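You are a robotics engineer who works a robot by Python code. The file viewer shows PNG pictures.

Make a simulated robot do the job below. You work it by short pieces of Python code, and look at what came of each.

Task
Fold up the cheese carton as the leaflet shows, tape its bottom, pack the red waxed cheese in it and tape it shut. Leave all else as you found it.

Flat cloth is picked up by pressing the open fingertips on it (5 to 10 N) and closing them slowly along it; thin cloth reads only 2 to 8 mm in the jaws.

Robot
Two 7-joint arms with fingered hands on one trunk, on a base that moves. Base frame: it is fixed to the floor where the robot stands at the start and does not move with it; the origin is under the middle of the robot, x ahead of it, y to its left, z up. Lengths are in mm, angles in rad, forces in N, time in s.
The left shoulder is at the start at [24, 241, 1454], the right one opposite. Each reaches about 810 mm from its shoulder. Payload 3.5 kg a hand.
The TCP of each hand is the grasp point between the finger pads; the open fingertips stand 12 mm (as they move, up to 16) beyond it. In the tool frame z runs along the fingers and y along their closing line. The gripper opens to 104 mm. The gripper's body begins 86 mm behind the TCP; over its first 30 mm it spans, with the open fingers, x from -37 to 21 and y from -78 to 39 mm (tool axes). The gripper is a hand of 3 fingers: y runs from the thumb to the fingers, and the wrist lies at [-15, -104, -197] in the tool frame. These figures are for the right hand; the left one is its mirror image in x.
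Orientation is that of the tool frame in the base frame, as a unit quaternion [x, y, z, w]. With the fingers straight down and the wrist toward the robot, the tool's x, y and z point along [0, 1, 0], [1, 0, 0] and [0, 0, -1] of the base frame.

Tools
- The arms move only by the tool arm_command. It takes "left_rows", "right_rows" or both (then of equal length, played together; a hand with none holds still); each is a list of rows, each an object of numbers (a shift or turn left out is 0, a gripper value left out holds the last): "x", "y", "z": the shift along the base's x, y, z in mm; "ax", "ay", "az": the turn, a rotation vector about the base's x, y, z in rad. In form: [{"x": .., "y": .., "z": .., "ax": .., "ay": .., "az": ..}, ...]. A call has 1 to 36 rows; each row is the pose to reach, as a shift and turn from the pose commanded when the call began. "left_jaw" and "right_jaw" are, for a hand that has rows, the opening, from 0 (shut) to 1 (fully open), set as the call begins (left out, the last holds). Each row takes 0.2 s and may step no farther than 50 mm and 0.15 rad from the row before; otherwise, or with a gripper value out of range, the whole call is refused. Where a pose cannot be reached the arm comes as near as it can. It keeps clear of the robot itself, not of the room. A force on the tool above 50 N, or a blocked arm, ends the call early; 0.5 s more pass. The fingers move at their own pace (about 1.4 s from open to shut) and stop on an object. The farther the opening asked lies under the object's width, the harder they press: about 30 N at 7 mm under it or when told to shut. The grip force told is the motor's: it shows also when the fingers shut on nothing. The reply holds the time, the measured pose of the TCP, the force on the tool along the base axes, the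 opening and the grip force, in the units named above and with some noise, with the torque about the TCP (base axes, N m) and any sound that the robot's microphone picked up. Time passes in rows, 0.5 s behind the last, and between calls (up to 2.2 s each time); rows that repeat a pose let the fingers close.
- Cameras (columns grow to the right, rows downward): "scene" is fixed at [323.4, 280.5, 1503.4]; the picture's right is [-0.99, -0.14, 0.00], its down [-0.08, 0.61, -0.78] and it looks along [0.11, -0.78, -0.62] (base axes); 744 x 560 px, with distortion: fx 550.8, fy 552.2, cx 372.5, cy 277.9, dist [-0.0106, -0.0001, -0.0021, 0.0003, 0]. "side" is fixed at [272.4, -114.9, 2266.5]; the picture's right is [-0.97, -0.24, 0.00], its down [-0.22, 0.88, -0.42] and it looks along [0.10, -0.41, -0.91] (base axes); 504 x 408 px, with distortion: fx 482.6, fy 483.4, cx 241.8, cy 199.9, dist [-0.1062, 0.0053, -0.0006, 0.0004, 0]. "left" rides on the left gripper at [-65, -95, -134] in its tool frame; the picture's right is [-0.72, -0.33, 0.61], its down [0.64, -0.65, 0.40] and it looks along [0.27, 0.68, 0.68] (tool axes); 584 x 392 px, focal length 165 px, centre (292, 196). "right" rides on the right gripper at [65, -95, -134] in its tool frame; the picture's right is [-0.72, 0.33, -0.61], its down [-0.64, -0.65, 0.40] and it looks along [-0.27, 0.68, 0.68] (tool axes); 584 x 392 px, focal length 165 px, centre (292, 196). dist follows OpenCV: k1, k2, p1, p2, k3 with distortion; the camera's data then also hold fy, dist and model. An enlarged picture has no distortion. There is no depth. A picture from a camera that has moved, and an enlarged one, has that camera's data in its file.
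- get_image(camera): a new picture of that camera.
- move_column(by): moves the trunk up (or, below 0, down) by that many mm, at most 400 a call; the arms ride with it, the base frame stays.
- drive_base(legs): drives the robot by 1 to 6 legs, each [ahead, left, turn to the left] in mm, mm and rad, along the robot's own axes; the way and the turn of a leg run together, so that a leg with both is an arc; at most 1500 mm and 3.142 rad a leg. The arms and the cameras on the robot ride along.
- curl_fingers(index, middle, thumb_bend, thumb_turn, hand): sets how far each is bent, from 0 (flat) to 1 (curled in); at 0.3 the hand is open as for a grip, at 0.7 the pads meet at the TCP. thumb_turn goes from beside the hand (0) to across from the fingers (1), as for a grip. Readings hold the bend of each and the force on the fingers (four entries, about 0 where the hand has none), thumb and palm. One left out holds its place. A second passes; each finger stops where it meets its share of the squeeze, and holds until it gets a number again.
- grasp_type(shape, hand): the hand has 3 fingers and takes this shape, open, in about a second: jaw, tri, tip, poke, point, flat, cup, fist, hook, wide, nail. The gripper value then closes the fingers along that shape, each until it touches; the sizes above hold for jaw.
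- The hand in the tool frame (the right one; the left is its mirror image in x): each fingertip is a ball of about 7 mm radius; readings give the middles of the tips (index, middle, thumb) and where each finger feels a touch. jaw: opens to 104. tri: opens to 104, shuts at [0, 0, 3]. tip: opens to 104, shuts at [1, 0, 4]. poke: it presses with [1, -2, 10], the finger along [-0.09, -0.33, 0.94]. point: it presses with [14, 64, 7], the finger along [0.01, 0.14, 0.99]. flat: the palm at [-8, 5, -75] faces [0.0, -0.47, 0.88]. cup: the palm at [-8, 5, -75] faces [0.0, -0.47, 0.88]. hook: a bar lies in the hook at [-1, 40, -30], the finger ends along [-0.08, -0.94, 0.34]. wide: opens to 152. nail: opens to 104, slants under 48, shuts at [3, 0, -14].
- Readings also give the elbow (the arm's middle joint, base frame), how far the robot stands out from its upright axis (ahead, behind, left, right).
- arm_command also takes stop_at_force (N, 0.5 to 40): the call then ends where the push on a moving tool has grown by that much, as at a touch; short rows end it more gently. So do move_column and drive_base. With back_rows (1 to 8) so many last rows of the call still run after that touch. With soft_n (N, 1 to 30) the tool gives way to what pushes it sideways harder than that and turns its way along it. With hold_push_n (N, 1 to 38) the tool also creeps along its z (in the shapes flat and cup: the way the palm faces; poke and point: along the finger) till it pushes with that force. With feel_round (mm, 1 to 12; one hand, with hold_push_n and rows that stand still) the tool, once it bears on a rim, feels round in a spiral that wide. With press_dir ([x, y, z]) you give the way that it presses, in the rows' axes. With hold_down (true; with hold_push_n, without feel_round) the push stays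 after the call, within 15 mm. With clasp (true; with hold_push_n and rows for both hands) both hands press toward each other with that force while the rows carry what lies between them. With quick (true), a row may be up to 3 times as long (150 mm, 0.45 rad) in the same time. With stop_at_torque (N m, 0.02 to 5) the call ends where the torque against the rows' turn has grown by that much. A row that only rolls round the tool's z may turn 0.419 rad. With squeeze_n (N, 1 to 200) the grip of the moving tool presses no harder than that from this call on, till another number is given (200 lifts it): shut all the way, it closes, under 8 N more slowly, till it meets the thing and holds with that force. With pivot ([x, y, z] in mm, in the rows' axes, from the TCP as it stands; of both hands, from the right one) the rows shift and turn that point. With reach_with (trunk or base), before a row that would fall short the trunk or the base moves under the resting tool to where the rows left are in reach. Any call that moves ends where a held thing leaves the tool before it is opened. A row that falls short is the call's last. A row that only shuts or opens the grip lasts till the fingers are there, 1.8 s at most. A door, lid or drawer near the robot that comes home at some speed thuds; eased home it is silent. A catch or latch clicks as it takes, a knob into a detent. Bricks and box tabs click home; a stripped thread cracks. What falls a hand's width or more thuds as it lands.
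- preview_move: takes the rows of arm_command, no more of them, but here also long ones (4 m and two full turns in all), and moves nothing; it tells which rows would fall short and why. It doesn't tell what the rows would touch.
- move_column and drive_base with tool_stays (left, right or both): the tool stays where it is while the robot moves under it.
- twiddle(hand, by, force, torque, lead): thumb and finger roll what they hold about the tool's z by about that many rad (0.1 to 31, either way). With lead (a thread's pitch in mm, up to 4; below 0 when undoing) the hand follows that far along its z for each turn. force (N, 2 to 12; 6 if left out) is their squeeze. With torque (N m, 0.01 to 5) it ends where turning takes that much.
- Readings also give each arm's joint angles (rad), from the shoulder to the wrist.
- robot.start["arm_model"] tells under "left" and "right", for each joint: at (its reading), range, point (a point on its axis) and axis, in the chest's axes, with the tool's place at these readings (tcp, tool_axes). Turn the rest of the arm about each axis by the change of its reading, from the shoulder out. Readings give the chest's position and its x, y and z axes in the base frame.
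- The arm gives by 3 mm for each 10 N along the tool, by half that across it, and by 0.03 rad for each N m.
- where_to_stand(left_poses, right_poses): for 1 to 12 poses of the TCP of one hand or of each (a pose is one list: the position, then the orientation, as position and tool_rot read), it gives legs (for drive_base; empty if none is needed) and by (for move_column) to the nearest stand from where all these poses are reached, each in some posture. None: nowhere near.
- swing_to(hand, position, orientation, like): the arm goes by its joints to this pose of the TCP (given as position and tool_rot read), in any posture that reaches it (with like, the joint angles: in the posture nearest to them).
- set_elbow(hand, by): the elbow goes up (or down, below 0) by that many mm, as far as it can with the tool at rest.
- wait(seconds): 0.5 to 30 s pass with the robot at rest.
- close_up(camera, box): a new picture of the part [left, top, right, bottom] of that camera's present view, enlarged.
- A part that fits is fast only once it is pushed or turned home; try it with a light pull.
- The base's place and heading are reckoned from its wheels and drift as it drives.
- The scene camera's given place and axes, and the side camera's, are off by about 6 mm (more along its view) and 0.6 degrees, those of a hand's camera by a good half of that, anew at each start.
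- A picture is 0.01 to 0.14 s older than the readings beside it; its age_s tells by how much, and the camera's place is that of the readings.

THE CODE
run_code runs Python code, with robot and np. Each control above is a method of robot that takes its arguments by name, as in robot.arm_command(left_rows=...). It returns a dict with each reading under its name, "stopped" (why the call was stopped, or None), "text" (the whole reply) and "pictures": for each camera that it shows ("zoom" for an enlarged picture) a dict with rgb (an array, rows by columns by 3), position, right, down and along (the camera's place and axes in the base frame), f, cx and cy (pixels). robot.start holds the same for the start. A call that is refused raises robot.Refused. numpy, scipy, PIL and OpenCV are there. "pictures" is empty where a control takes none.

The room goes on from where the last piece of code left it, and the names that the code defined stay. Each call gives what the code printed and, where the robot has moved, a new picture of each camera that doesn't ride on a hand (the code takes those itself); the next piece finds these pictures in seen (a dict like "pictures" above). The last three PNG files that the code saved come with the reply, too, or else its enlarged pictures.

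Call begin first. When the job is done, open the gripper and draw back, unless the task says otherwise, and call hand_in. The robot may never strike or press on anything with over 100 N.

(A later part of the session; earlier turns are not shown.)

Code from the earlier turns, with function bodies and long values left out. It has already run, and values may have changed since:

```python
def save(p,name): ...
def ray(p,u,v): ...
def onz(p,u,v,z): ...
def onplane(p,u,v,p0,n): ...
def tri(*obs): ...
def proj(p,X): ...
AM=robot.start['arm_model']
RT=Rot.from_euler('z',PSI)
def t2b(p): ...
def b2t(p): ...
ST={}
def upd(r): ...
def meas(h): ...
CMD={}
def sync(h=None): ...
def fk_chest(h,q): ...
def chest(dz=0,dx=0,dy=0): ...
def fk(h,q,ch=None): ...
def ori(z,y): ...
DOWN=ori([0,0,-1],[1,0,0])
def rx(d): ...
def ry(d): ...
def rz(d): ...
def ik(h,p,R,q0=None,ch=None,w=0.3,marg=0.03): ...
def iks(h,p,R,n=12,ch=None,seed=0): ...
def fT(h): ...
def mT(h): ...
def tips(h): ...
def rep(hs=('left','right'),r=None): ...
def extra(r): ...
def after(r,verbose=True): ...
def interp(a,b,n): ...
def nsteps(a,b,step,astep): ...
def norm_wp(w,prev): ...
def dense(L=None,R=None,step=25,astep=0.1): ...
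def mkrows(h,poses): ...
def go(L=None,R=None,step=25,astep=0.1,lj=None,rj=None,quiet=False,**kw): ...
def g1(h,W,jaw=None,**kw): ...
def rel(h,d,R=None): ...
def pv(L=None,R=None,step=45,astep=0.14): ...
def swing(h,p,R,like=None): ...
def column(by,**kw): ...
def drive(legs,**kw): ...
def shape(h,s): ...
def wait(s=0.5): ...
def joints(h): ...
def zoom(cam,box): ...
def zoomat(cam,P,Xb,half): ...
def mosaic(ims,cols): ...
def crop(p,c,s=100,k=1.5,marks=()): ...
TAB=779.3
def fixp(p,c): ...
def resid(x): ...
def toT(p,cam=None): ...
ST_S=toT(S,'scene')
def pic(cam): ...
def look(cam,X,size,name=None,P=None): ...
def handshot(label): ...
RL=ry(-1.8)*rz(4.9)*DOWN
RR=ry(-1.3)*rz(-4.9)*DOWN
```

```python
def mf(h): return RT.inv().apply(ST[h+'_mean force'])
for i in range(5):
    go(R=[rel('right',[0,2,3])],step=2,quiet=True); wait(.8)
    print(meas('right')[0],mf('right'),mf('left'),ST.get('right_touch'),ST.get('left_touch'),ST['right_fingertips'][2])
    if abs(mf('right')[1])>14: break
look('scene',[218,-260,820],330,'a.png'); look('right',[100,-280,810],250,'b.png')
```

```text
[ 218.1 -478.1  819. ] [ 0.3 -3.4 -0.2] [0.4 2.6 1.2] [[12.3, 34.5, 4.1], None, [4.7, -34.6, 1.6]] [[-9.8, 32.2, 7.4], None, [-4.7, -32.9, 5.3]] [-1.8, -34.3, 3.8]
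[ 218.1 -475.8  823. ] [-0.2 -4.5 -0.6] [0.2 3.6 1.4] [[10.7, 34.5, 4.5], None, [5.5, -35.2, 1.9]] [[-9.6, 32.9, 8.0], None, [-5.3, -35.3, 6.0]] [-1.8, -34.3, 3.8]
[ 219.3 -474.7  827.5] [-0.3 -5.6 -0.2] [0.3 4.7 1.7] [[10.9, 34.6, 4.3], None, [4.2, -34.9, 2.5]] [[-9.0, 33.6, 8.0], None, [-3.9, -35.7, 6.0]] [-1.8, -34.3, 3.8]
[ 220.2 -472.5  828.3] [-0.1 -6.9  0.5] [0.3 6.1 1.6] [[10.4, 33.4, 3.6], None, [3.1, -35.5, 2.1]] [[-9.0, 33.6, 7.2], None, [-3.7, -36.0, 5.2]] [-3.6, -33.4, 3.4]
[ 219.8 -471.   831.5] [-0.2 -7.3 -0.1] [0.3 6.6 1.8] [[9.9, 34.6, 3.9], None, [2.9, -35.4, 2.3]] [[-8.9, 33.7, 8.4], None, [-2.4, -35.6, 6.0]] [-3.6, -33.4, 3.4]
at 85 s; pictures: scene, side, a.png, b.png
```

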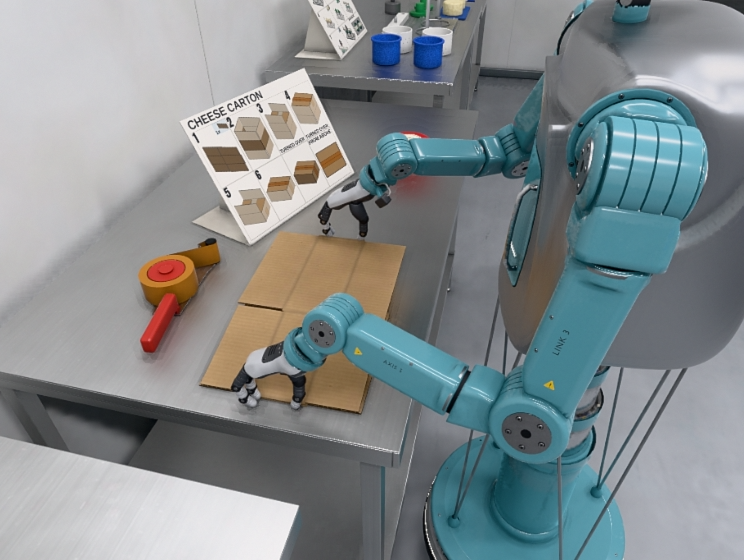

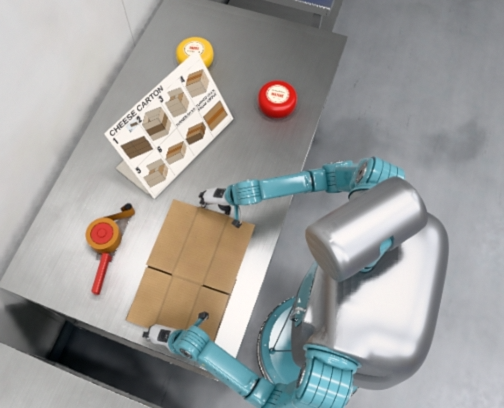

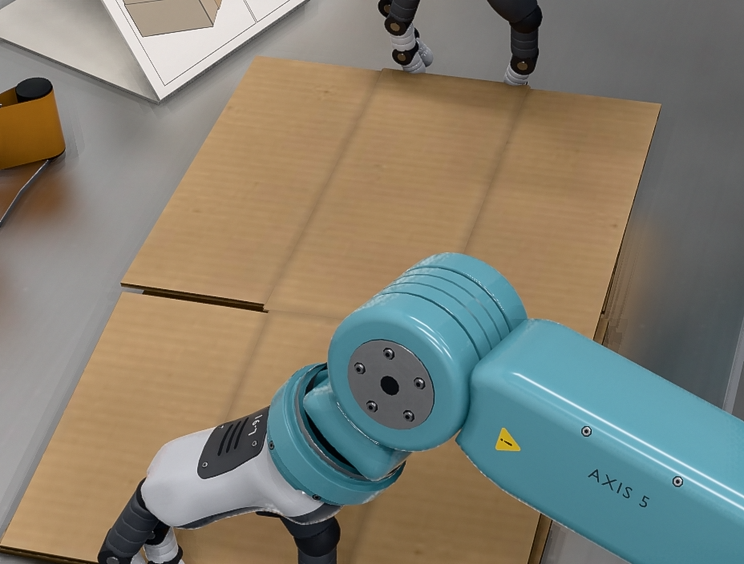

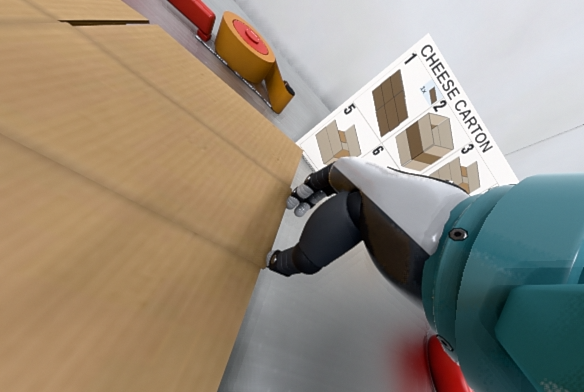

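```python
z=look('scene',[218,-260,820],330)
print('D',onplane(z,268,311,[267.3,0,0],[1,0,0]),'C',onplane(z,380,69,[268,0,0],[1,0,0]))
for i in range(6):
    go(R=[rel('right',[0,3,5])],step=2.5,quiet=True); wait(.8)
    print(meas('right')[0],mf('right'),mf('left'),ST.get('right_touch'),ST.get('left_touch'))
    if abs(mf('right')[1])>14: break
z=look('scene',[218,-260,820],330,'a.png'); look('left',[218,-60,790],200,'b.png')
```

```text
D [ 267.3 -218.   822.8] C [ 268.  -435.9  848.7]
[ 218.6 -467.4  838.2] [-0.2 -6.8 -0.1] [-0.   6.9  1.9] [[9.2, 33.9, 3.1], None, [3.6, -35.8, 1.8]] [[-8.5, 34.2, 8.6], None, [-3.0, -34.7, 6.1]]
[ 218.5 -466.5  842.9] [-0.2 -7.5  0.5] [-0.1  6.6  1.8] [[10.0, 35.6, 3.1], None, [3.0, -35.7, 2.0]] [[-9.1, 34.7, 7.6], None, [-3.3, -35.2, 6.0]]
[ 219.1 -463.4  849. ] [-0.2 -9.1  1.4] [-0.1  7.6  1.9] [[9.5, 34.8, 3.1], None, [2.5, -36.1, 0.7]] [[-9.4, 34.5, 7.4], None, [-2.6, -34.6, 6.6]]
[ 219.3 -460.6  853.4] [ -0.4 -10.4   2.5] [-0.2  8.3  1.6] [[9.4, 35.5, 3.6], None, [1.5, -36.1, 0.8]] [[-7.8, 35.0, 7.6], None, [-3.6, -34.4, 6.0]]
[ 219.  -456.8  858.7] [  0.1 -10.8   2.8] [0.3 9.1 1.7] [[9.6, 36.0, 3.8], None, [1.5, -35.8, 0.7]] [[-8.1, 34.7, 8.4], None, [-3.9, -35.2, 5.7]]
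[ 220.6 -455.   864.9] [ -0.7 -10.9   3.2] [0.4 8.8 1.6] [[9.0, 36.2, 4.0], None, [2.4, -36.5, 1.4]] [[-7.8, 35.7, 8.0], None, [-2.1, -34.3, 5.6]]
at 96 s; pictures: scene, side, a.png, b.png
```

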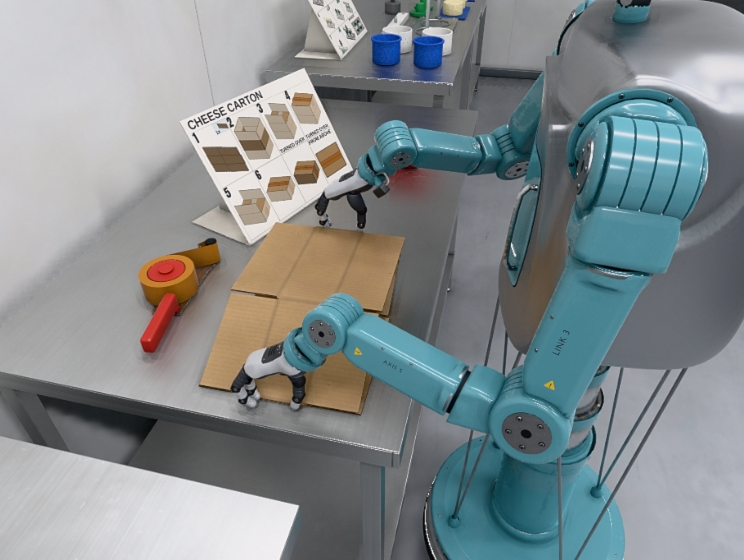

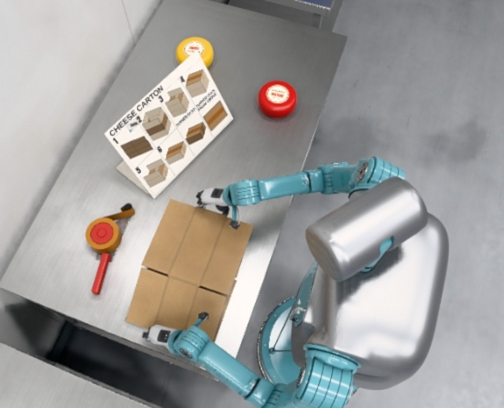

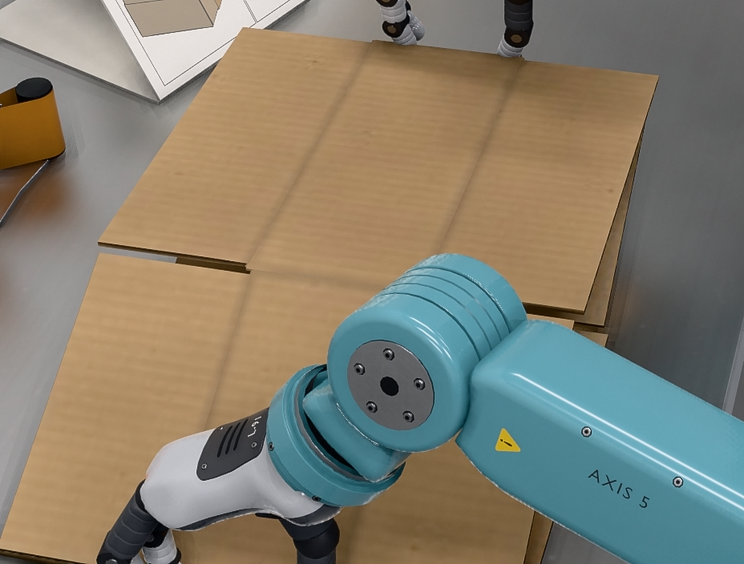

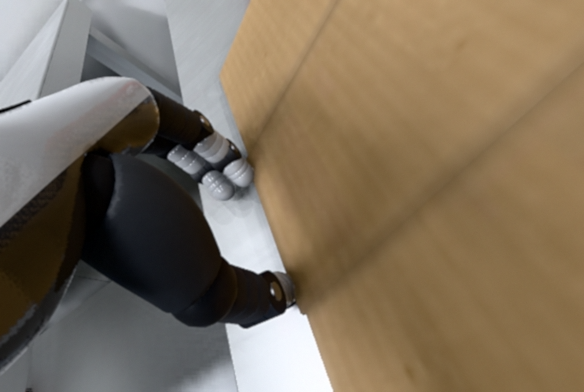

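```python
z=look('scene',[218,-260,820],330)
print('D',onplane(z,250,272,[267.3,0,0],[1,0,0]),'C',onplane(z,372,41,[268,0,0],[1,0,0]),CMD['right'][0])
P25=CMD['right'][0].copy()
def arcR(a): 
    a=np.radians(a); a0=np.radians(25)
    return P25+np.array([0,180*(np.cos(a0)-np.cos(a)),180*(np.sin(a)-np.sin(a0))+4])
for a in(29,33,37,41,45):
    go(R=[arcR(a)],step=4,quiet=True); wait(.8)
    print(a,meas('right')[0],mf('right'),mf('left'),ST.get('right_touch'),ST.get('left_touch'))
    if abs(mf('right')[1])>16 or abs(mf('right')[1])<1.5: break
z=look('scene',[218,-260,860],380,'a.png')
```

```text
D [ 267.3 -202.2  865.3] C [ 268.  -425.   877.5] [ 218.5 -451.2  863.3]
29 [ 218.8 -447.4  879.8] [-0.  -8.8  3.1] [-0.2  9.2  1.7] [[8.5, 36.8, 5.3], None, [1.5, -35.1, 2.4]] [[-7.5, 35.0, 7.2], None, [-2.1, -35.3, 7.0]]
33 [ 218.  -441.4  889.6] [-0.4 -8.4  3. ] [-0.1  9.2  1.8] [[9.4, 36.4, 5.5], None, [1.9, -36.3, 3.4]] [[-7.6, 35.1, 7.2], None, [-1.0, -34.8, 5.5]]
37 [ 219.8 -433.2  900.3] [ 0.5 -7.8  4.1] [-0.1  9.3  1.6] [[8.8, 37.5, 7.1], None, [2.0, -36.2, 4.5]] [[-7.4, 35.5, 6.8], None, [-1.8, -35.3, 6.8]]
41 [ 218.4 -425.8  909.5] [-0.2 -7.7  4. ] [-0.1  9.3  1.2] [[9.4, 37.8, 6.9], None, [0.7, -36.1, 4.3]] [[-8.7, 35.0, 7.3], None, [-3.0, -33.8, 4.1]]
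45 [ 219.8 -415.7  919.5] [-0.3 -7.6  5.2] [-0.2  9.8  1.1] [[7.9, 37.9, 7.8], None, [1.1, -35.2, 5.8]] [[-7.9, 34.8, 7.3], None, [-2.9, -34.6, 5.1]]
at 106 s; pictures: scene, side, a.png
```

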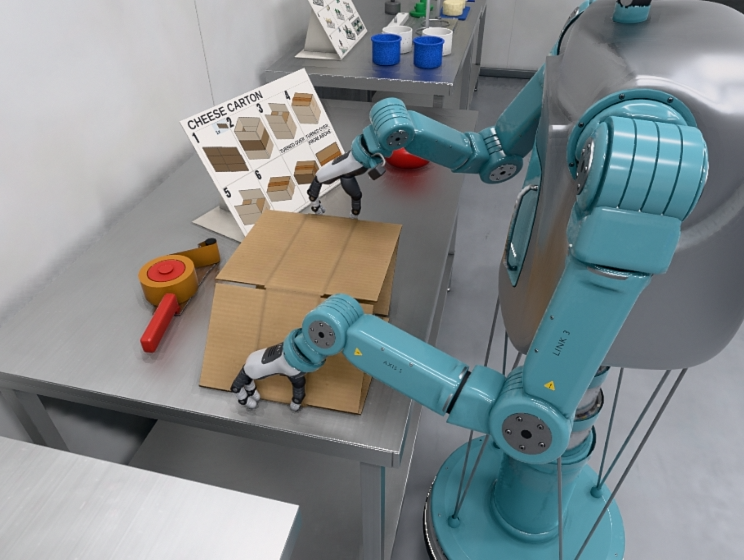

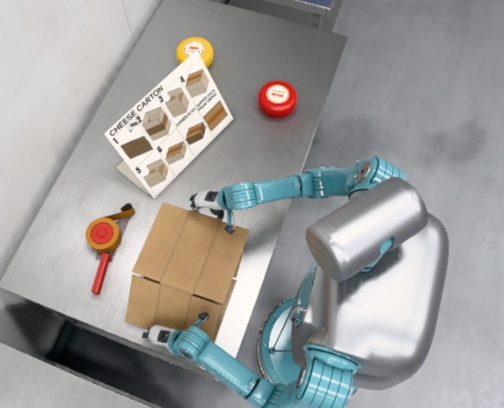

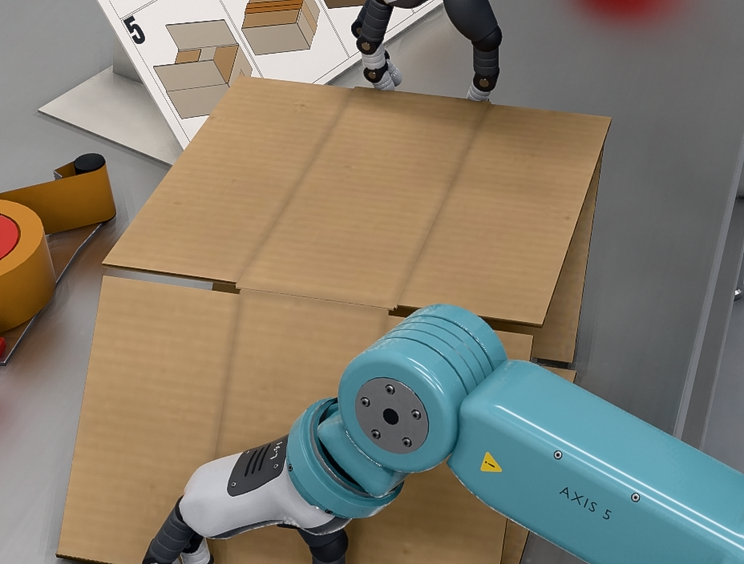

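```python
zs=look('scene',[218,-260,860],380); zd=look('side',[218,-260,860],420,'a.png')
print('D',onplane(zs,240,290,[267.3,0,0],[1,0,0]),'C',onplane(zs,354,88,[268,0,0],[1,0,0]),'A far',onplane(zs,56,556,[360,0,0],[1,0,0]),'D far',onplane(zs,103,276,[357,0,0],[1,0,0]))
print(tips('right'),tips('left'))
look('right',tips('right')[2]+[30,0,0],110,'b.png'); look('scene',tips('right')[2]+[35,0,0],110,'c.png')
```

```text
D [ 267.3 -163.6  919.7] C [ 268.  -385.4  931.6] A far [360.  -47.  781.9] D far [ 357.  -159.6  917.4]
[[ 254.9 -413.8  916.3]
 [ 253.6 -430.   915.7]
 [ 184.8 -415.4  916.5]] [[253.6 -39.6 791.2]
 [253.  -24.1 790.7]
 [185.5 -39.7 789.2]]
at 106 s; pictures: a.png, b.png, c.png
```

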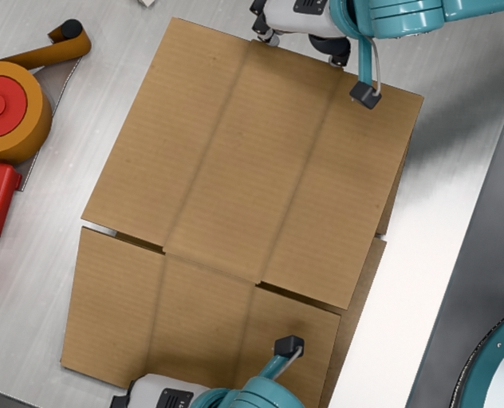

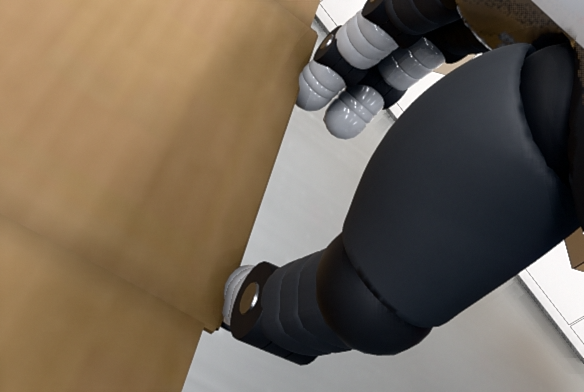

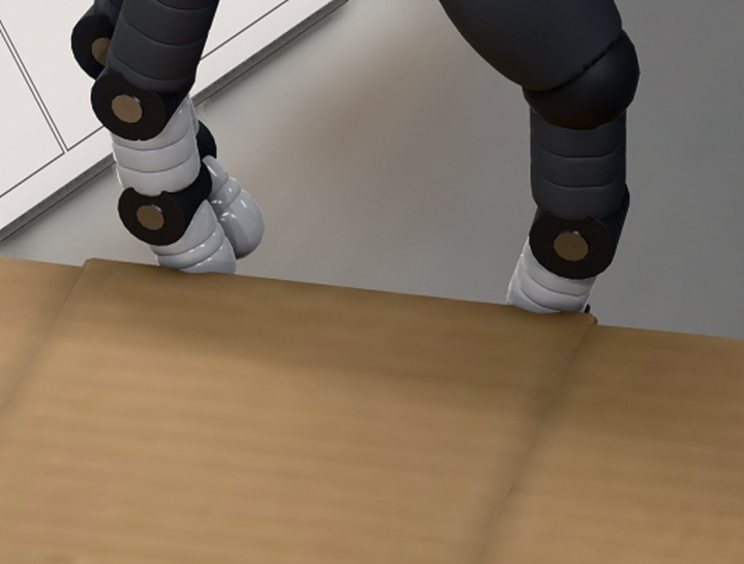

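```python
print('D',tri((zs,240,290),(zd,165,252)),'C',tri((zs,354,88),(zd,251,41)))
PL0=CMD['left'][0].copy(); print(PL0,meas('left')[0])
def leftpose(a):
    lean=np.clip(a-38,0,75); s=np.sin(np.radians(lean)); zi=max(791.2,788+16*s); h=zi-781; ar=np.radians(a)
    dy=(7.5-h*np.cos(ar))/np.sin(ar)-0.9
    R=rx(-lean)*RL; b=np.array([-3,0,3.5])
    ball0=PL0+RL.apply(b)+[0,0,2.5]
    return (ball0+[0,dy,zi-791.2]-R.apply(b),R)
for a in(50,56,62,68,75,82,90):
    go(L=[leftpose(a+2)],R=[arcR(a)],step=5,astep=0.04,quiet=True); wait(.8)
    print(a,meas('right')[0],mf('right'),mf('left'),ST.get('right_touch'),ST.get('left_touch'))
    if abs(mf('right')[1])>16 or abs(mf('right')[1])<1.5: break
zs=look('scene',[218,-220,880],380,'a.png'); zd=look('side',[218,-220,880],420,'b.png')
```

```text
D (array([ 269.6, -167.6,  916.1]), [0.1, 0.1]) C (array([ 276.2, -406.5,  917.9]), [0.1, 0.1])
[218. -45. 791.] [219.3 -39.2 793.6]
50 [ 218.4 -403.6  930.9] [-0.5 -7.2  6.3] [ 0.1  8.1 -1.3] [[8.2, 36.2, 7.4], None, [1.6, -35.1, 6.0]] [[-8.1, 35.8, 7.6], None, [-1.9, -35.3, 6.2]]
56 [ 219.1 -388.3  944.1] [-0.7 -6.   6.5] [ 0.3  7.2 -0.8] [[8.6, 36.8, 6.9], None, [1.2, -34.8, 5.6]] [[-7.9, 36.1, 7.9], [15.1, 35.3, 10.8], [-2.6, -34.9, 6.1]]
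62 [ 218.9 -371.9  950.7] [-0.4 -4.6  6. ] [ 0.3  5.8 -0.9] [[9.4, 33.3, 5.8], None, [2.6, -35.1, 5.1]] [[-8.7, 36.2, 8.3], [15.4, 34.8, 12.2], [-3.7, -35.6, 5.6]]
68 [ 218.  -354.   956.3] [-0.3 -1.7  0.6] [ 0.2  1.8 -0.8] [[11.8, 36.1, 1.5], None, [4.9, -37.2, 1.0]] [[-9.0, 38.3, 12.8], [15.5, 34.5, 11.9], [-1.7, -39.4, 10.0]]
75 [ 217.  -333.4  963.8] [ 0.3 -1.2  0.2] [ 0.   1.3 -0.6] [[11.4, 34.9, 2.6], None, [6.4, -37.1, -0.7]] [None, [16.0, 34.5, 12.0], [-4.5, -42.0, 10.5]]
at 117 s; pictures: scene, side, a.png, b.png
```

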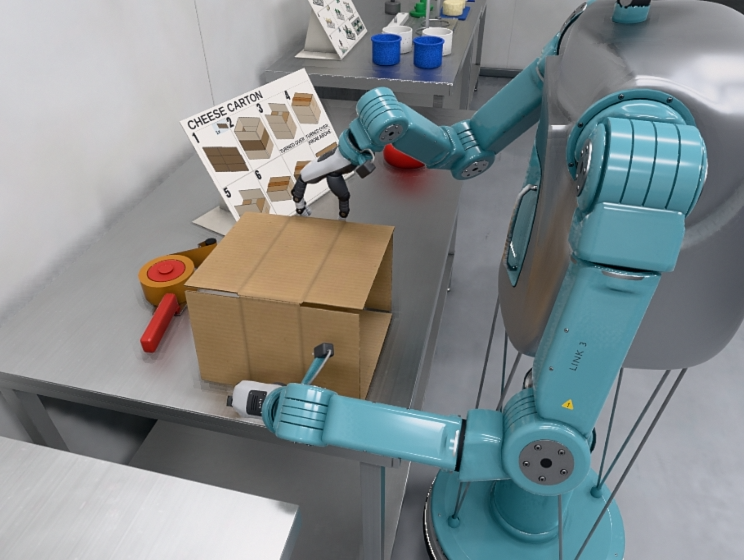

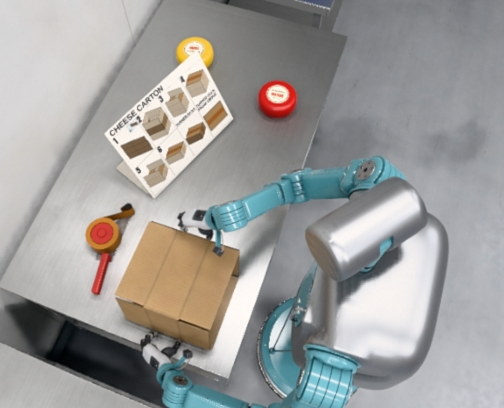

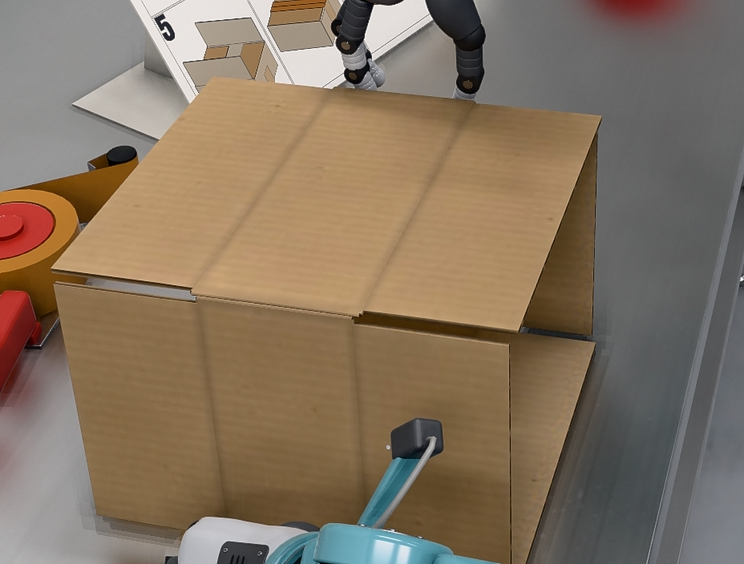

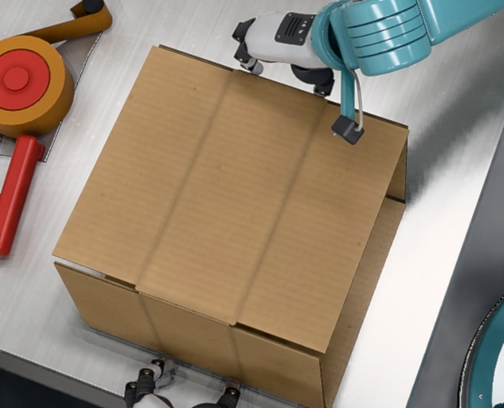

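```python
print('D',tri((zs,193,294),(zd,138,292)),'Dfar',tri((zs,55,283),(zd,56,264)),'Afar',tri((zs,96,513),(zd,85,326)))
for a in(82,88,94,100):
    go(L=[leftpose(a+2)],R=[arcR(a)],step=5,astep=0.04,quiet=True); wait(.8)
    print(a,meas('right')[0],mf('right'),mf('left'),ST.get('right_touch'),ST.get('left_touch'))
    if abs(mf('right')[1])>16: break
zs=look('scene',[218,-180,880],380,'a.png'); zd=look('side',[218,-180,880],420,'b.png')
```

```text
D (array([269.1, -78.3, 973.9]), [0.9, 0.9]) Dfar (array([356.8, -77. , 966.7]), [0.8, 0.8]) Afar (array([353.4, -49.4, 798.5]), [0.1, 0.1])
82 [ 218.3 -311.6  969.8] [ 0.2 -0.7  0.1] [-0.5  0.8  0.2] [[12.4, 35.0, 3.1], None, [6.8, -37.4, -2.4]] [None, [15.0, 35.3, 11.2], [-4.7, -41.2, 11.0]]
88 [ 217.3 -292.6  970.3] [ 0.1 -1.   0.3] [-0.4  1.6 -0.3] [[11.7, 35.1, 3.3], None, [6.8, -36.2, 1.9]] [None, [14.1, 35.0, 11.7], [-4.2, -40.3, 10.7]]
94 [ 218.1 -274.8  969.5] [ 0.2 -0.8  0.4] [-0.3  0.9 -1.3] [[11.8, 35.0, 5.3], None, None] [None, None, [-2.8, -41.5, 11.8]]
  !! the left wrist leant on something, up to 38 N | hardest press of base, trunk or arm so far: 38 N
  !! the left wrist leant on something, up to 37 N | hardest press of base, trunk or arm so far: 38 N
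100 [ 217.9 -255.2  966.9] [ 0.2 -0.6  0.6] [-0.4  0.6 -1.1] [[11.8, 35.5, 6.8], None, None] [None, None, [-3.6, -40.3, 11.0]]
at 126 s; hardest press of base, trunk or arm so far: 38 N; pictures: scene, side, a.png, b.png
```

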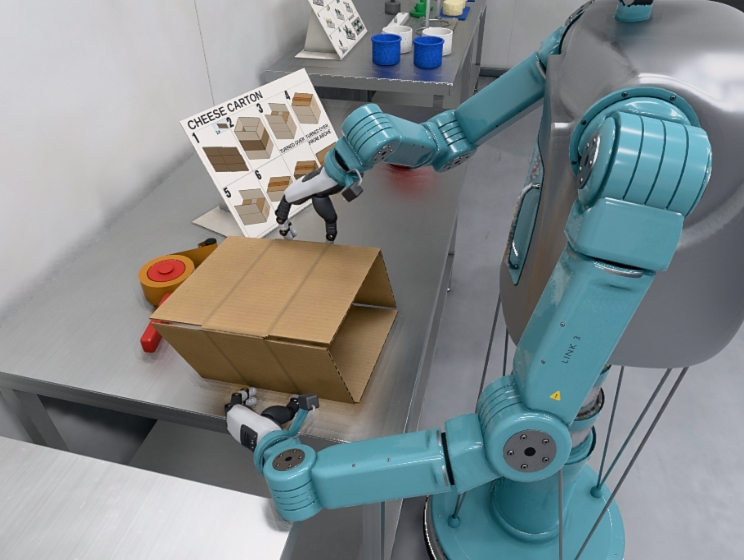

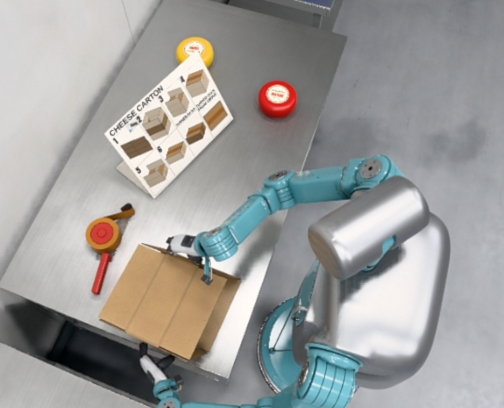

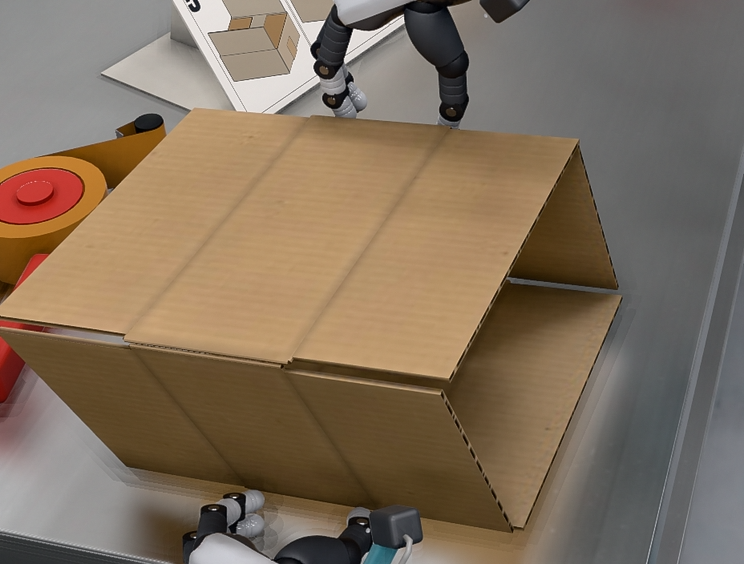

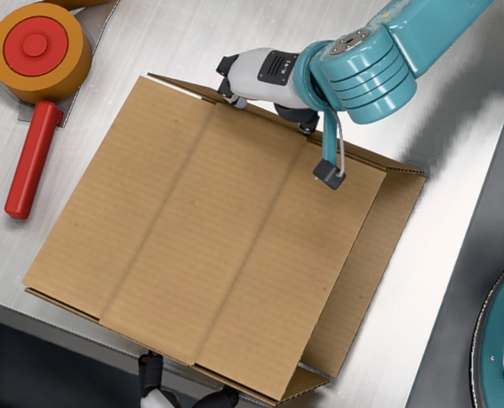

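```python
go(L=[leftpose(90)],R=[arcR(90)],step=8,astep=0.08,quiet=True); wait(.8)
print(meas('right')[0],mf('right'),mf('left'),ST.get('right_touch'),ST.get('left_touch'))
print(fk('left',ST['left_joint angles'])[2][3:])
zs=look('scene',[218,-180,880],380,'a.png'); zd=look('side',[218,-180,880],420,'b.png')
zz=toT(zoom('side',[0,290,160,408]),'side'); save(zz,'c.png')
```

```text
!! the left wrist leant on something, up to 36 N | hardest press of base, trunk or arm so far: 38 N
  !! hardest press of base, trunk or arm so far: 38 N
[ 218.5 -285.6  970.5] [ 0.1 -0.1  0.3] [-0.6  0.1  2.5] [[11.8, 35.5, 6.8], None, None] [None, [15.9, 35.5, 12.2], None]
[[-163.2   76.3  970.8]
 [ -79.4   96.3  934.3]
 [ 107.3  120.3  914.2]
 [ 141.7   88.1  885.9]]
at 128 s; hardest press of base, trunk or arm so far: 38 N; pictures: scene, side, a.png, b.png, c.png
```

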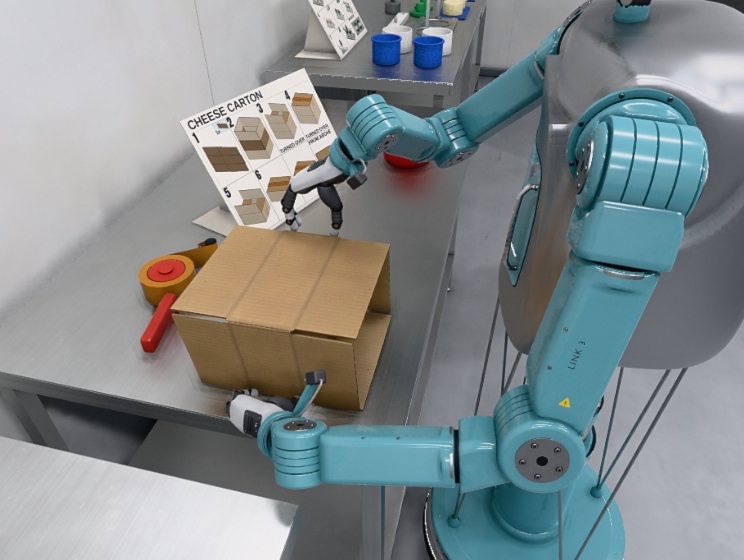

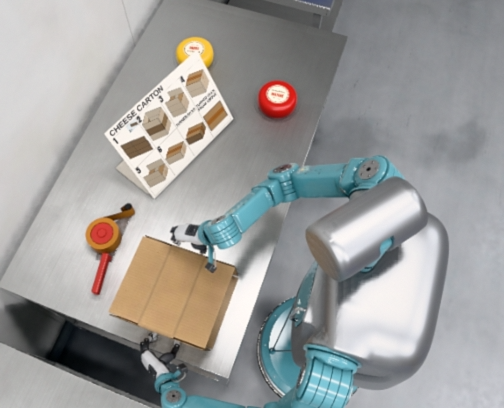

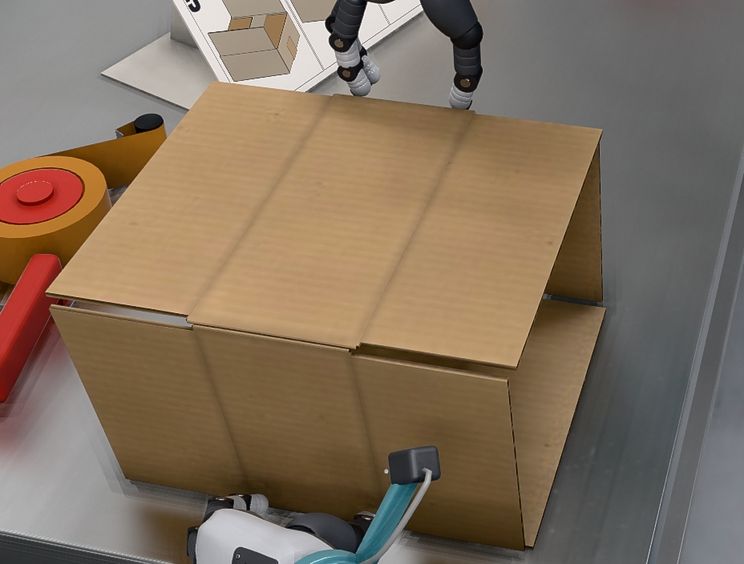

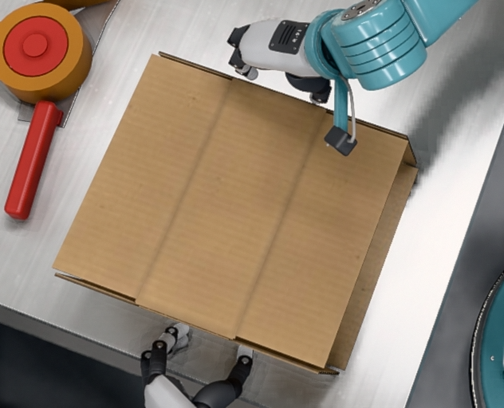

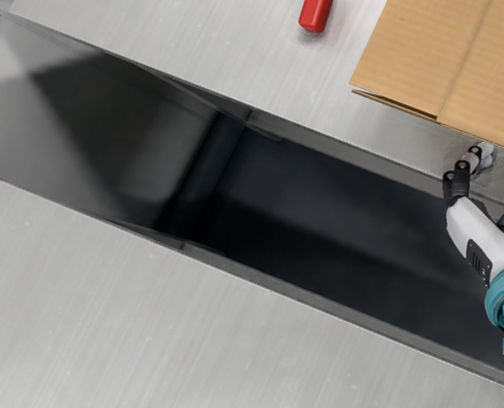

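```python
for k in ['hardest press of base, trunk or arm so far']: robot.start[k]=None
go(L=[rel('left',[0,8,30]),([200,60,1000],rx(-30)*DOWN)],R=[rel('right',[0,-30,20]),([200,-480,1020],DOWN)],step=20)
# neighbour table edge from two image lines
def plane(p,a,b):
    o,d1=ray(p,*a); _,d2=ray(p,*b); n=np.cross(d1,d2); return o,n/np.linalg.norm(n)
o1,n1=plane(ST_S,(0,437),(298,505)); o2,n2=plane(zz,(0,181),(470,408))
for X in(100,300,500): print(np.linalg.solve(np.array([n1,n2,[1,0,0]]),[o1@n1,o2@n2,X]))
zs=look('scene',[218,-180,880],380,'a.png'); zd=look('side',[218,-180,880],420,'b.png')
```

```text
L p [ 200.2   61.2 1001.5] err [0.2 1.2 1.5] rot [-0.1  0.3  0. ] F [ 0.7  0.1 -0.7] M [0.02, 0.01, -0.03] w 57.5 g 0.0 ff [0.1, 0.0, 0.0, 0.0, 0.0, 0.0]
R p [ 199.4 -478.4 1018.8] err [-0.6  1.6 -1.2] rot [ 0.  -0.2 -0.1] F [-0.4 -1.1 -0.1] M [0.0, 0.0, 0.0] w 56.6 g 0.1 ff [0.0, 0.0, 0.0, 0.0, 0.1, 0.0]
[100.  180.8 903.2]
[300.  171.6 883.4]
[500.  162.4 863.7]
at 131 s; hardest press of base, trunk or arm so far: 38 N; pictures: scene, side, a.png, b.png
```

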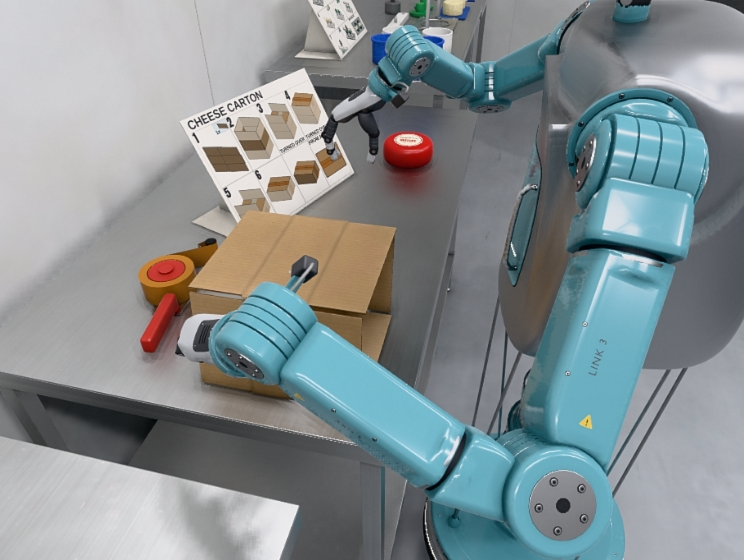

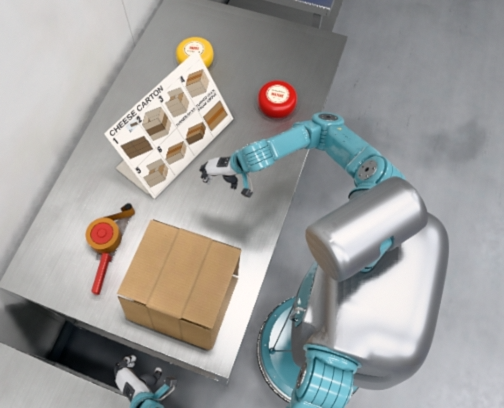

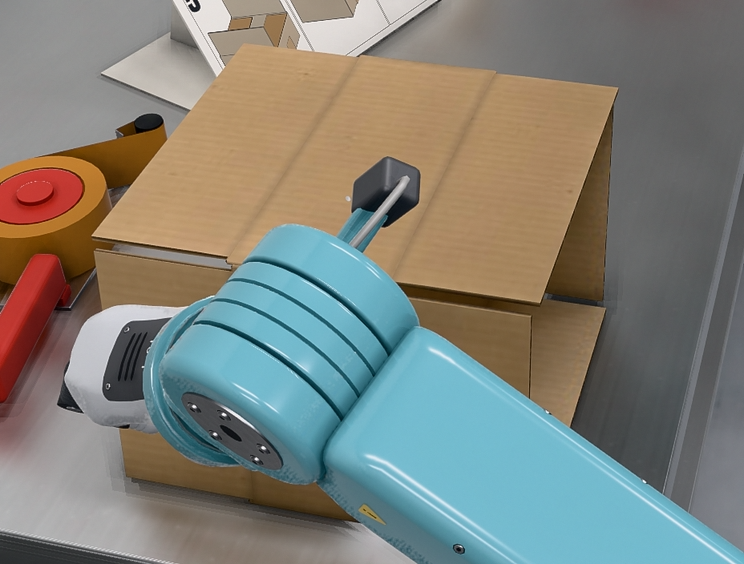

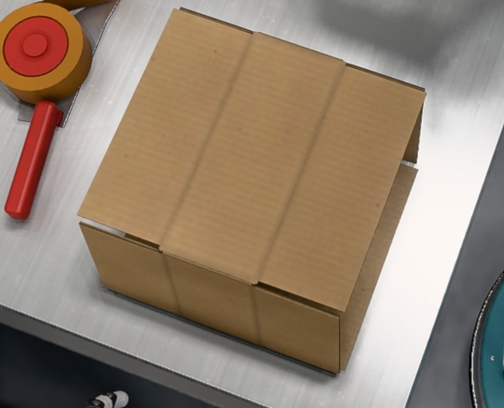

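```python
print('nb corner',onz(ST_S,298,505,870),onz(ST_S,298,505,900))
for n,a,b in [('L top near',(530,315),(339,314)),('R top near',(617,90),(425,91)),('R bot near',(604,302),(415,163)),('bot long near R',(605,307),(418,168)),('Dfar flap',(95,250),(80,223)),('top far R',(241,44),(174,9)),('top far L',(93,237),(78,214)),('top near L',(541,303),(348,311)),('C far',(359,56),(254,32)),('C near',(496,71),(346,62)),('A far',(128,477),(106,288))]:
    print(n,*tri((zs,*a),(zd,*b)))
print('L bot near',onz(zd,337,375,786))
OBS={'table':([0,-1400,700],[700,0,TAB]),'nb':([60,140,700],[700,1200,895])}
def dbox(p,b):
    lo,hi=np.array(b[0]),np.array(b[1]); d=np.maximum(np.maximum(lo-p,p-hi),0); n=np.linalg.norm(d)
    return n if n>0 else -np.min(np.minimum(p-lo,hi-p))
LF=np.array([[448,-459,780],[296,-844,780],[441,-892,1046],[583,-506,1044]],float)
def dleaf(p):
    e1=LF[1]-LF[0]; e2=LF[3]-LF[0]; a=np.clip((p-LF[0])@e1/(e1@e1),0,1); b=np.clip((p-LF[0])@e2/(e2@e2),0,1); return np.linalg.norm(p-LF[0]-a*e1-b*e2)
def handspheres(h):
    s=1 if h=='right' else -1
    return [('wrist',[-15*s,-104,-197],62),('w2',[-15*s,-70,-153],45),('w3',[-10*s,-45,-122],33),('palm',[-8*s,-10,-100],25),('knuck',[0,28,-82],24),('cam',[65*s,-95,-134],24),('camarm',[35*s,-95,-150],12)]
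def armspheres(h,q,ch=None):
    p,R,pts=fk(h,q,ch); o=[(n,p+R@np.array(c),r) for n,c,r in handspheres(h)]
    o+=[('elbow',pts[3],62)]+[('fore',pts[4]+(pts[5]-pts[4])*t,48) for t in(0,.35,.7)]+[('upper',pts[2]+(pts[3]-pts[2])*t,50) for t in(.3,.65)]
    return o
def clear(sph,obs=None):
    obs={**OBS,**(obs or {})}; best=[]
    for n,c,r in sph:
        for k,b in obs.items(): best.append((round(float((b(c) if callable(b) else dbox(c,b))-r)),n,k))
        best.append((round(float(dleaf(c)-r)),n,'leaflet'))
    return sorted(best)[:2]
def chk(h,W,obs=None,q0=None,ch=None,start=None,verbose=True,step=40,astep=0.2):
    q=np.array(ST[h+'_joint angles'] if q0 is None else q0); cur=start or CMD[h]; rg=np.array(AM[h]['range']); worst=[(999,)]; emax=0; mm=9
    for w in W:
        nx=norm_wp(w,cur); wl=[(999,)]; em=0
        for p,R in interp(cur,nx,nsteps(cur,nx,step,astep)):
            q,e=ik(h,p,R,q,ch); c=clear(armspheres(h,q,ch),obs); em=max(em,e)
            if c[0][0]<wl[0][0]: wl=c
        m=np.minimum(q-rg[:,0],rg[:,1]-q)
        if verbose: print(h[0],nx[0],'err %.1f'%em,'marg %.2f j%d'%(m.min(),m.argmin()+1),wl,'elb',fk(h,q,ch)[2][3].round())
        cur=nx; emax=max(emax,em); mm=min(mm,m.min())
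        if wl[0][0]<worst[0][0]: worst=wl
    return q,emax,worst,mm
```

```text
nb corner [100.  163.6 870. ] [ 91.7 179.1 900. ]
L top near [ 82.8 -89.4 956.9] [0.3, 0.3]
R top near [  80.6 -328.1  961.2] [0.2, 0.2]
R bot near [  82.2 -299.7  785.3] [1.5, 1.5]
bot long near R [  78.8 -295.4  784.3] [0.2, 0.2]
Dfar flap [355.9 -84.4 958.3] [0.4, 0.4]
top far R [ 362.4 -323.   963.3] [1.3, 1.3]
top far L [360.3 -91.3 962.3] [0.2, 0.2]
top near L [ 76.1 -93.8 963.5] [1.5, 1.5]
C far [ 272.3 -328.   962.5] [0.8, 0.8]
C near [ 168.9 -329.2  963.7] [0.5, 0.5]
A far [353.8 -52.2 787.8] [0.1, 0.1]
L bot near [ 82.3 -53.  786. ]
at 131 s; hardest press of base, trunk or arm so far: 38 N; pictures: none, as the robot has not moved
```

```python
def hR(h,p): 
    s=1 if h=='right' else -1
    return ori([np.cos(np.radians(p)),0,-np.sin(np.radians(p))],[0,s,0])
def boxgrip(h,c,beta,p,roll=0):
    s=-1 if h=='right' else 1
    return (np.array(c,float)+ry(beta).apply([-104,s*120.3,0]), ry(beta)*rx(roll)*hR(h,p))
for p in(15,):
  for dx,dz in((0,0),(-80,0),(-80,100),(-120,60),(-150,100)):
    ch=chest(dz,dx); print('p',p,'dx',dx,'dz',dz)
    for h in('left','right'):
        W=[boxgrip(h,[219,-192,872],0,p,11),boxgrip(h,[219,-230,930],0,p),boxgrip(h,[219,-264,965],45,p),boxgrip(h,[219,-264,950],90,p),boxgrip(h,[219,-264,921],90,p)]
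        st=boxgrip(h,[150,-192,872],0,p,11)
        q,e,w,m=chk(h,W,ch=ch,start=st,verbose=False); print('  ',h,round(e,1),w,round(m,2),np.round(q,2))
```

```text
p 15 dx 0 dz 0
   left 7.3 [(69, 'cam', 'table'), (84, 'knuck', 'table')] 0.14 [ 1.2  0.5 -1.   1.3  1.8 -1.6 -0.8]
   right 6.5 [(32, 'cam', 'table'), (77, 'camarm', 'table')] 0.13 [ 1.1  0.4 -0.6  1.3  1.5 -1.8 -0.7]
p 15 dx -80 dz 0
   left 0.0 [(69, 'cam', 'table'), (84, 'knuck', 'table')] 0.25 [ 1.4  0.2 -0.8  0.6  1.5 -1.7 -1.1]
   right 0.0 [(32, 'cam', 'table'), (77, 'camarm', 'table')] 0.41 [ 1.6  0.2 -1.5  0.6  2.1 -1.5 -1.2]
p 15 dx -80 dz 100
   left 4.5 [(69, 'cam', 'table'), (84, 'knuck', 'table')] 0.16 [ 1.4  0.1 -0.9  0.2  1.6 -1.6 -1.4]
   right 3.7 [(32, 'cam', 'table'), (77, 'camarm', 'table')] 0.11 [ 1.5  0.  -2.4  0.2 -0.1  1.4  1.6]
p 15 dx -120 dz 60
   left 25.3 [(69, 'cam', 'table'), (84, 'knuck', 'table')] 0.16 [ 1.4  0.1 -1.   0.2  1.7 -1.5 -1.4]
   right 24.5 [(32, 'cam', 'table'), (77, 'camarm', 'table')] 0.16 [ 1.5  0.1 -1.8  0.2  2.4 -1.5 -1.4]
p 15 dx -150 dz 100
   left 50.0 [(69, 'cam', 'table'), (84, 'knuck', 'table')] 0.16 [ 1.4  0.1 -1.1  0.2  1.8 -1.4 -1.4]
   right 49.2 [(32, 'cam', 'table'), (77, 'camarm', 'table')] 0.06 [ 1.5  0.  -2.5  0.2 -0.   1.3  1.6]
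at 131 s; hardest press of base, trunk or arm so far: 38 N; pictures: none, as the robot has not moved
```

```python
drive([[-75,0,0]])
PP=10
pre={h:boxgrip(h,[219-75,-192,872],0,PP,11) for h in('left','right')}
for h in pre:
    print(h,pre[h][0],[ (np.round(q,2).tolist(),e.round().tolist(),round(m,2)) for q,e,m in iks(h,*pre[h],n=5)])
WL=[([60,-20,1010],ori([1,-.2,-1],[0.5,-1,0.3])),(pre['left'][0]+[0,0,60],pre['left'][1]),pre['left']]
WR=[([60,-400,1030],ori([1,.2,-1],[0.5,1,0.3])),(pre['right'][0]+[0,0,60],pre['right'][1]),pre['right']]
BX={'carton':([76,-330,779],[362,-50,965])}
chk('left',WL,BX); chk('right',WR,BX); pv(L=WL,R=WR)
```

```text
chest [-302.1 -264.2 1255. ] [-12.5, -439.7, -0.094]
left [ 40.  -71.7 872. ] [([-0.41, 0.72, -0.38, 2.09, -0.23, -0.0, -1.01], [-371.0, 167.0, 1035.0], np.float64(0.43)), ([0.66, 1.11, -1.77, 2.09, 1.79, 0.77, -2.61], [-202.0, 234.0, 1115.0], np.float64(0.39)), ([-0.51, 0.14, 0.07, 2.09, 1.4, -0.63, -2.97], [-427.0, 20.0, 990.0], np.float64(0.03)), ([-0.48, 0.52, -0.2, 2.09, -1.65, 0.22, 0.29], [-402.0, 122.0, 1015.0], np.float64(0.43))]
right [  40.  -312.3  872. ] [([0.34, 0.69, -1.44, 1.9, -1.55, -0.74, 0.7], [-216.0, -673.0, 1010.0], np.float64(0.61)), ([0.17, 0.65, -1.22, 1.9, 1.49, 0.59, -2.44], [-252.0, -666.0, 999.0], np.float64(0.57)), ([-0.28, 0.34, -0.59, 1.9, 0.05, 0.14, -1.31], [-365.0, -589.0, 975.0], np.float64(0.61)), ([-0.44, -0.0, -0.27, 1.9, -1.36, 0.44, -0.14], [-410.0, -497.0, 979.0], np.float64(0.4))]
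l [  60.  -20. 1010.] err 0.0 marg 0.12 j4 [(109, 'knuck', 'carton'), (128, 'palm', 'carton')] elb [-357.  184. 1045.]
l [ 40.  -71.7 932. ] err 0.0 marg 0.21 j4 [(83, 'knuck', 'carton'), (100, 'palm', 'carton')] elb [-395.  156. 1036.]
l [ 40.  -71.7 872. ] err 0.0 marg 0.43 j4 [(85, 'knuck', 'table'), (93, 'knuck', 'carton')] elb [-372.  166. 1034.]
r [  60. -400. 1030.] err 19.4 marg 0.03 j4 [(129, 'knuck', 'carton'), (153, 'palm', 'carton')] elb [-305. -536.  953.]
r [  40.  -312.3  932. ] err 8.0 marg 0.17 j7 [(86, 'knuck', 'carton'), (103, 'palm', 'carton')] elb [-424. -483.  987.]
r [  40.  -312.3  872. ] err 13.0 marg 0.03 j7 [(90, 'knuck', 'carton'), (91, 'cam', 'table')] elb [-400. -529.  975.]
PV 20 right hand would fall short: row 6, 7, 8, 9, 10, 11, 12, 13, 14, 15, 16 (row 6: joint 4 at its end (1 is at the shoulder); short by 8.0 mm and 0.087 rad; another posture of the arm reaches the last pose; with reach_with the robot looks for a place from which the rows are in reach)
left fingertips at the last pose, as now bent (base frame): [[377.0, -318.0, 859.0], [380.0, -322.0, 875.0], [384.0, -249.0, 878.0]]
right fingertips at the last pose, as now bent (base frame): [[359.0, -490.0, 872.0], [362.0, -492.0, 889.0], [353.0, -561.0, 865.0]]
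at 133 s; hardest press of base, trunk or arm so far: 38 N; pictures: scene, side
```

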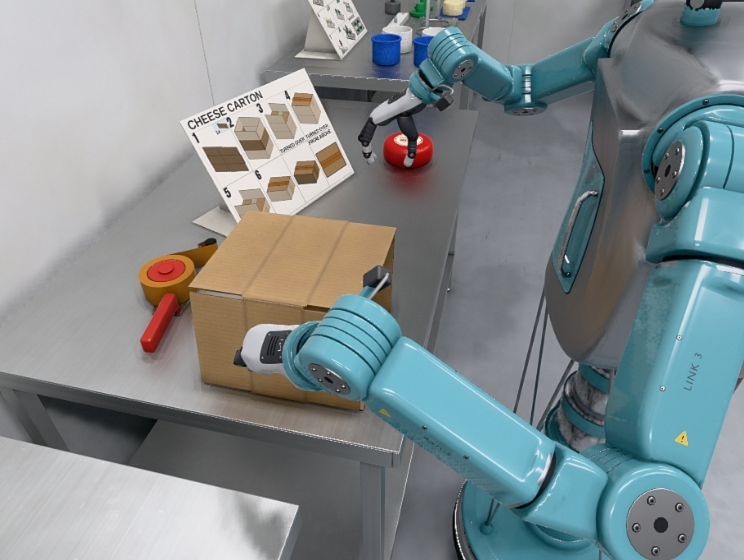

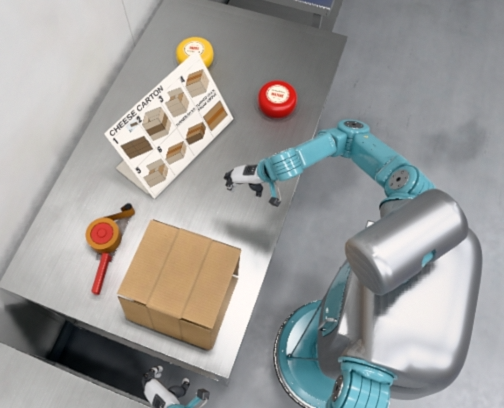

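```python
go(L=[[150,60,1020]]); drive([[0,65,0]])
WL=[([70,20,960],ori([1,-.2,-1],[0.5,-1,0.3])),(pre['left'][0]+[0,20,30],pre['left'][1]),pre['left']]
WR=[([100,-440,930],ori([1,.2,-1],[0.5,1,0.3])),(pre['right'][0]+[0,-70,10],pre['right'][1]),pre['right']]
ql=chk('left',WL,BX)[0]; qr=chk('right',WR,BX)[0]
def seq(h): return [boxgrip(h,[219,-192,872],0,PP,11),boxgrip(h,[219,-200,920],0,PP),boxgrip(h,[215,-205,965],45,PP),boxgrip(h,[210,-210,950],90,PP),boxgrip(h,[210,-210,921],90,PP)]
pv(L=WL+seq('left'),R=WR+seq('right'))
```

```text
L p [ 151.2   60.3 1019.7] err [ 1.2  0.3 -0.3] rot [-0.1  0.1 -0. ] F [-0.7 -1.1  0.1] M [0.0, 0.0, -0.01] w 57.5 g 0.0 ff [0.0, 0.0, 0.0, 0.1, 0.0, 0.0]
chest [-303.  -191.9 1254.9] [-4.6, -375.9, -0.094]
l [ 70.  20. 960.] err 0.0 marg 0.22 j4 [(79, 'knuck', 'carton'), (113, 'palm', 'carton')] elb [-332.  278. 1060.]
l [ 40.  -51.7 902. ] err 0.0 marg 0.30 j4 [(64, 'knuck', 'carton'), (93, 'palm', 'carton')] elb [-382.  196. 1006.]
l [ 40.  -71.7 872. ] err 0.0 marg 0.42 j4 [(85, 'knuck', 'table'), (93, 'knuck', 'carton')] elb [-379.  175.  994.]
r [ 100. -440.  930.] err 0.0 marg 0.44 j4 [(81, 'knuck', 'carton'), (116, 'palm', 'carton')] elb [-272. -710. 1133.]
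r [  40.  -382.3  882. ] err 0.0 marg 0.56 j4 [(70, 'knuck', 'carton'), (112, 'palm', 'carton')] elb [-403. -566. 1010.]
r [  40.  -312.3  872. ] err 0.0 marg 0.58 j4 [(85, 'cam', 'table'), (93, 'knuck', 'carton')] elb [-396. -528.  990.]
PV 36 every row is in reach
left fingertips at the last pose, as now bent (base frame): [[533.0, -355.0, 1024.0], [550.0, -358.0, 1021.0], [546.0, -284.0, 1024.0]]
right fingertips at the last pose, as now bent (base frame): [[517.0, -525.0, 1022.0], [534.0, -526.0, 1019.0], [516.0, -598.0, 1022.0]]
at 134 s; hardest press of base, trunk or arm so far: 38 N; pictures: scene, side
```

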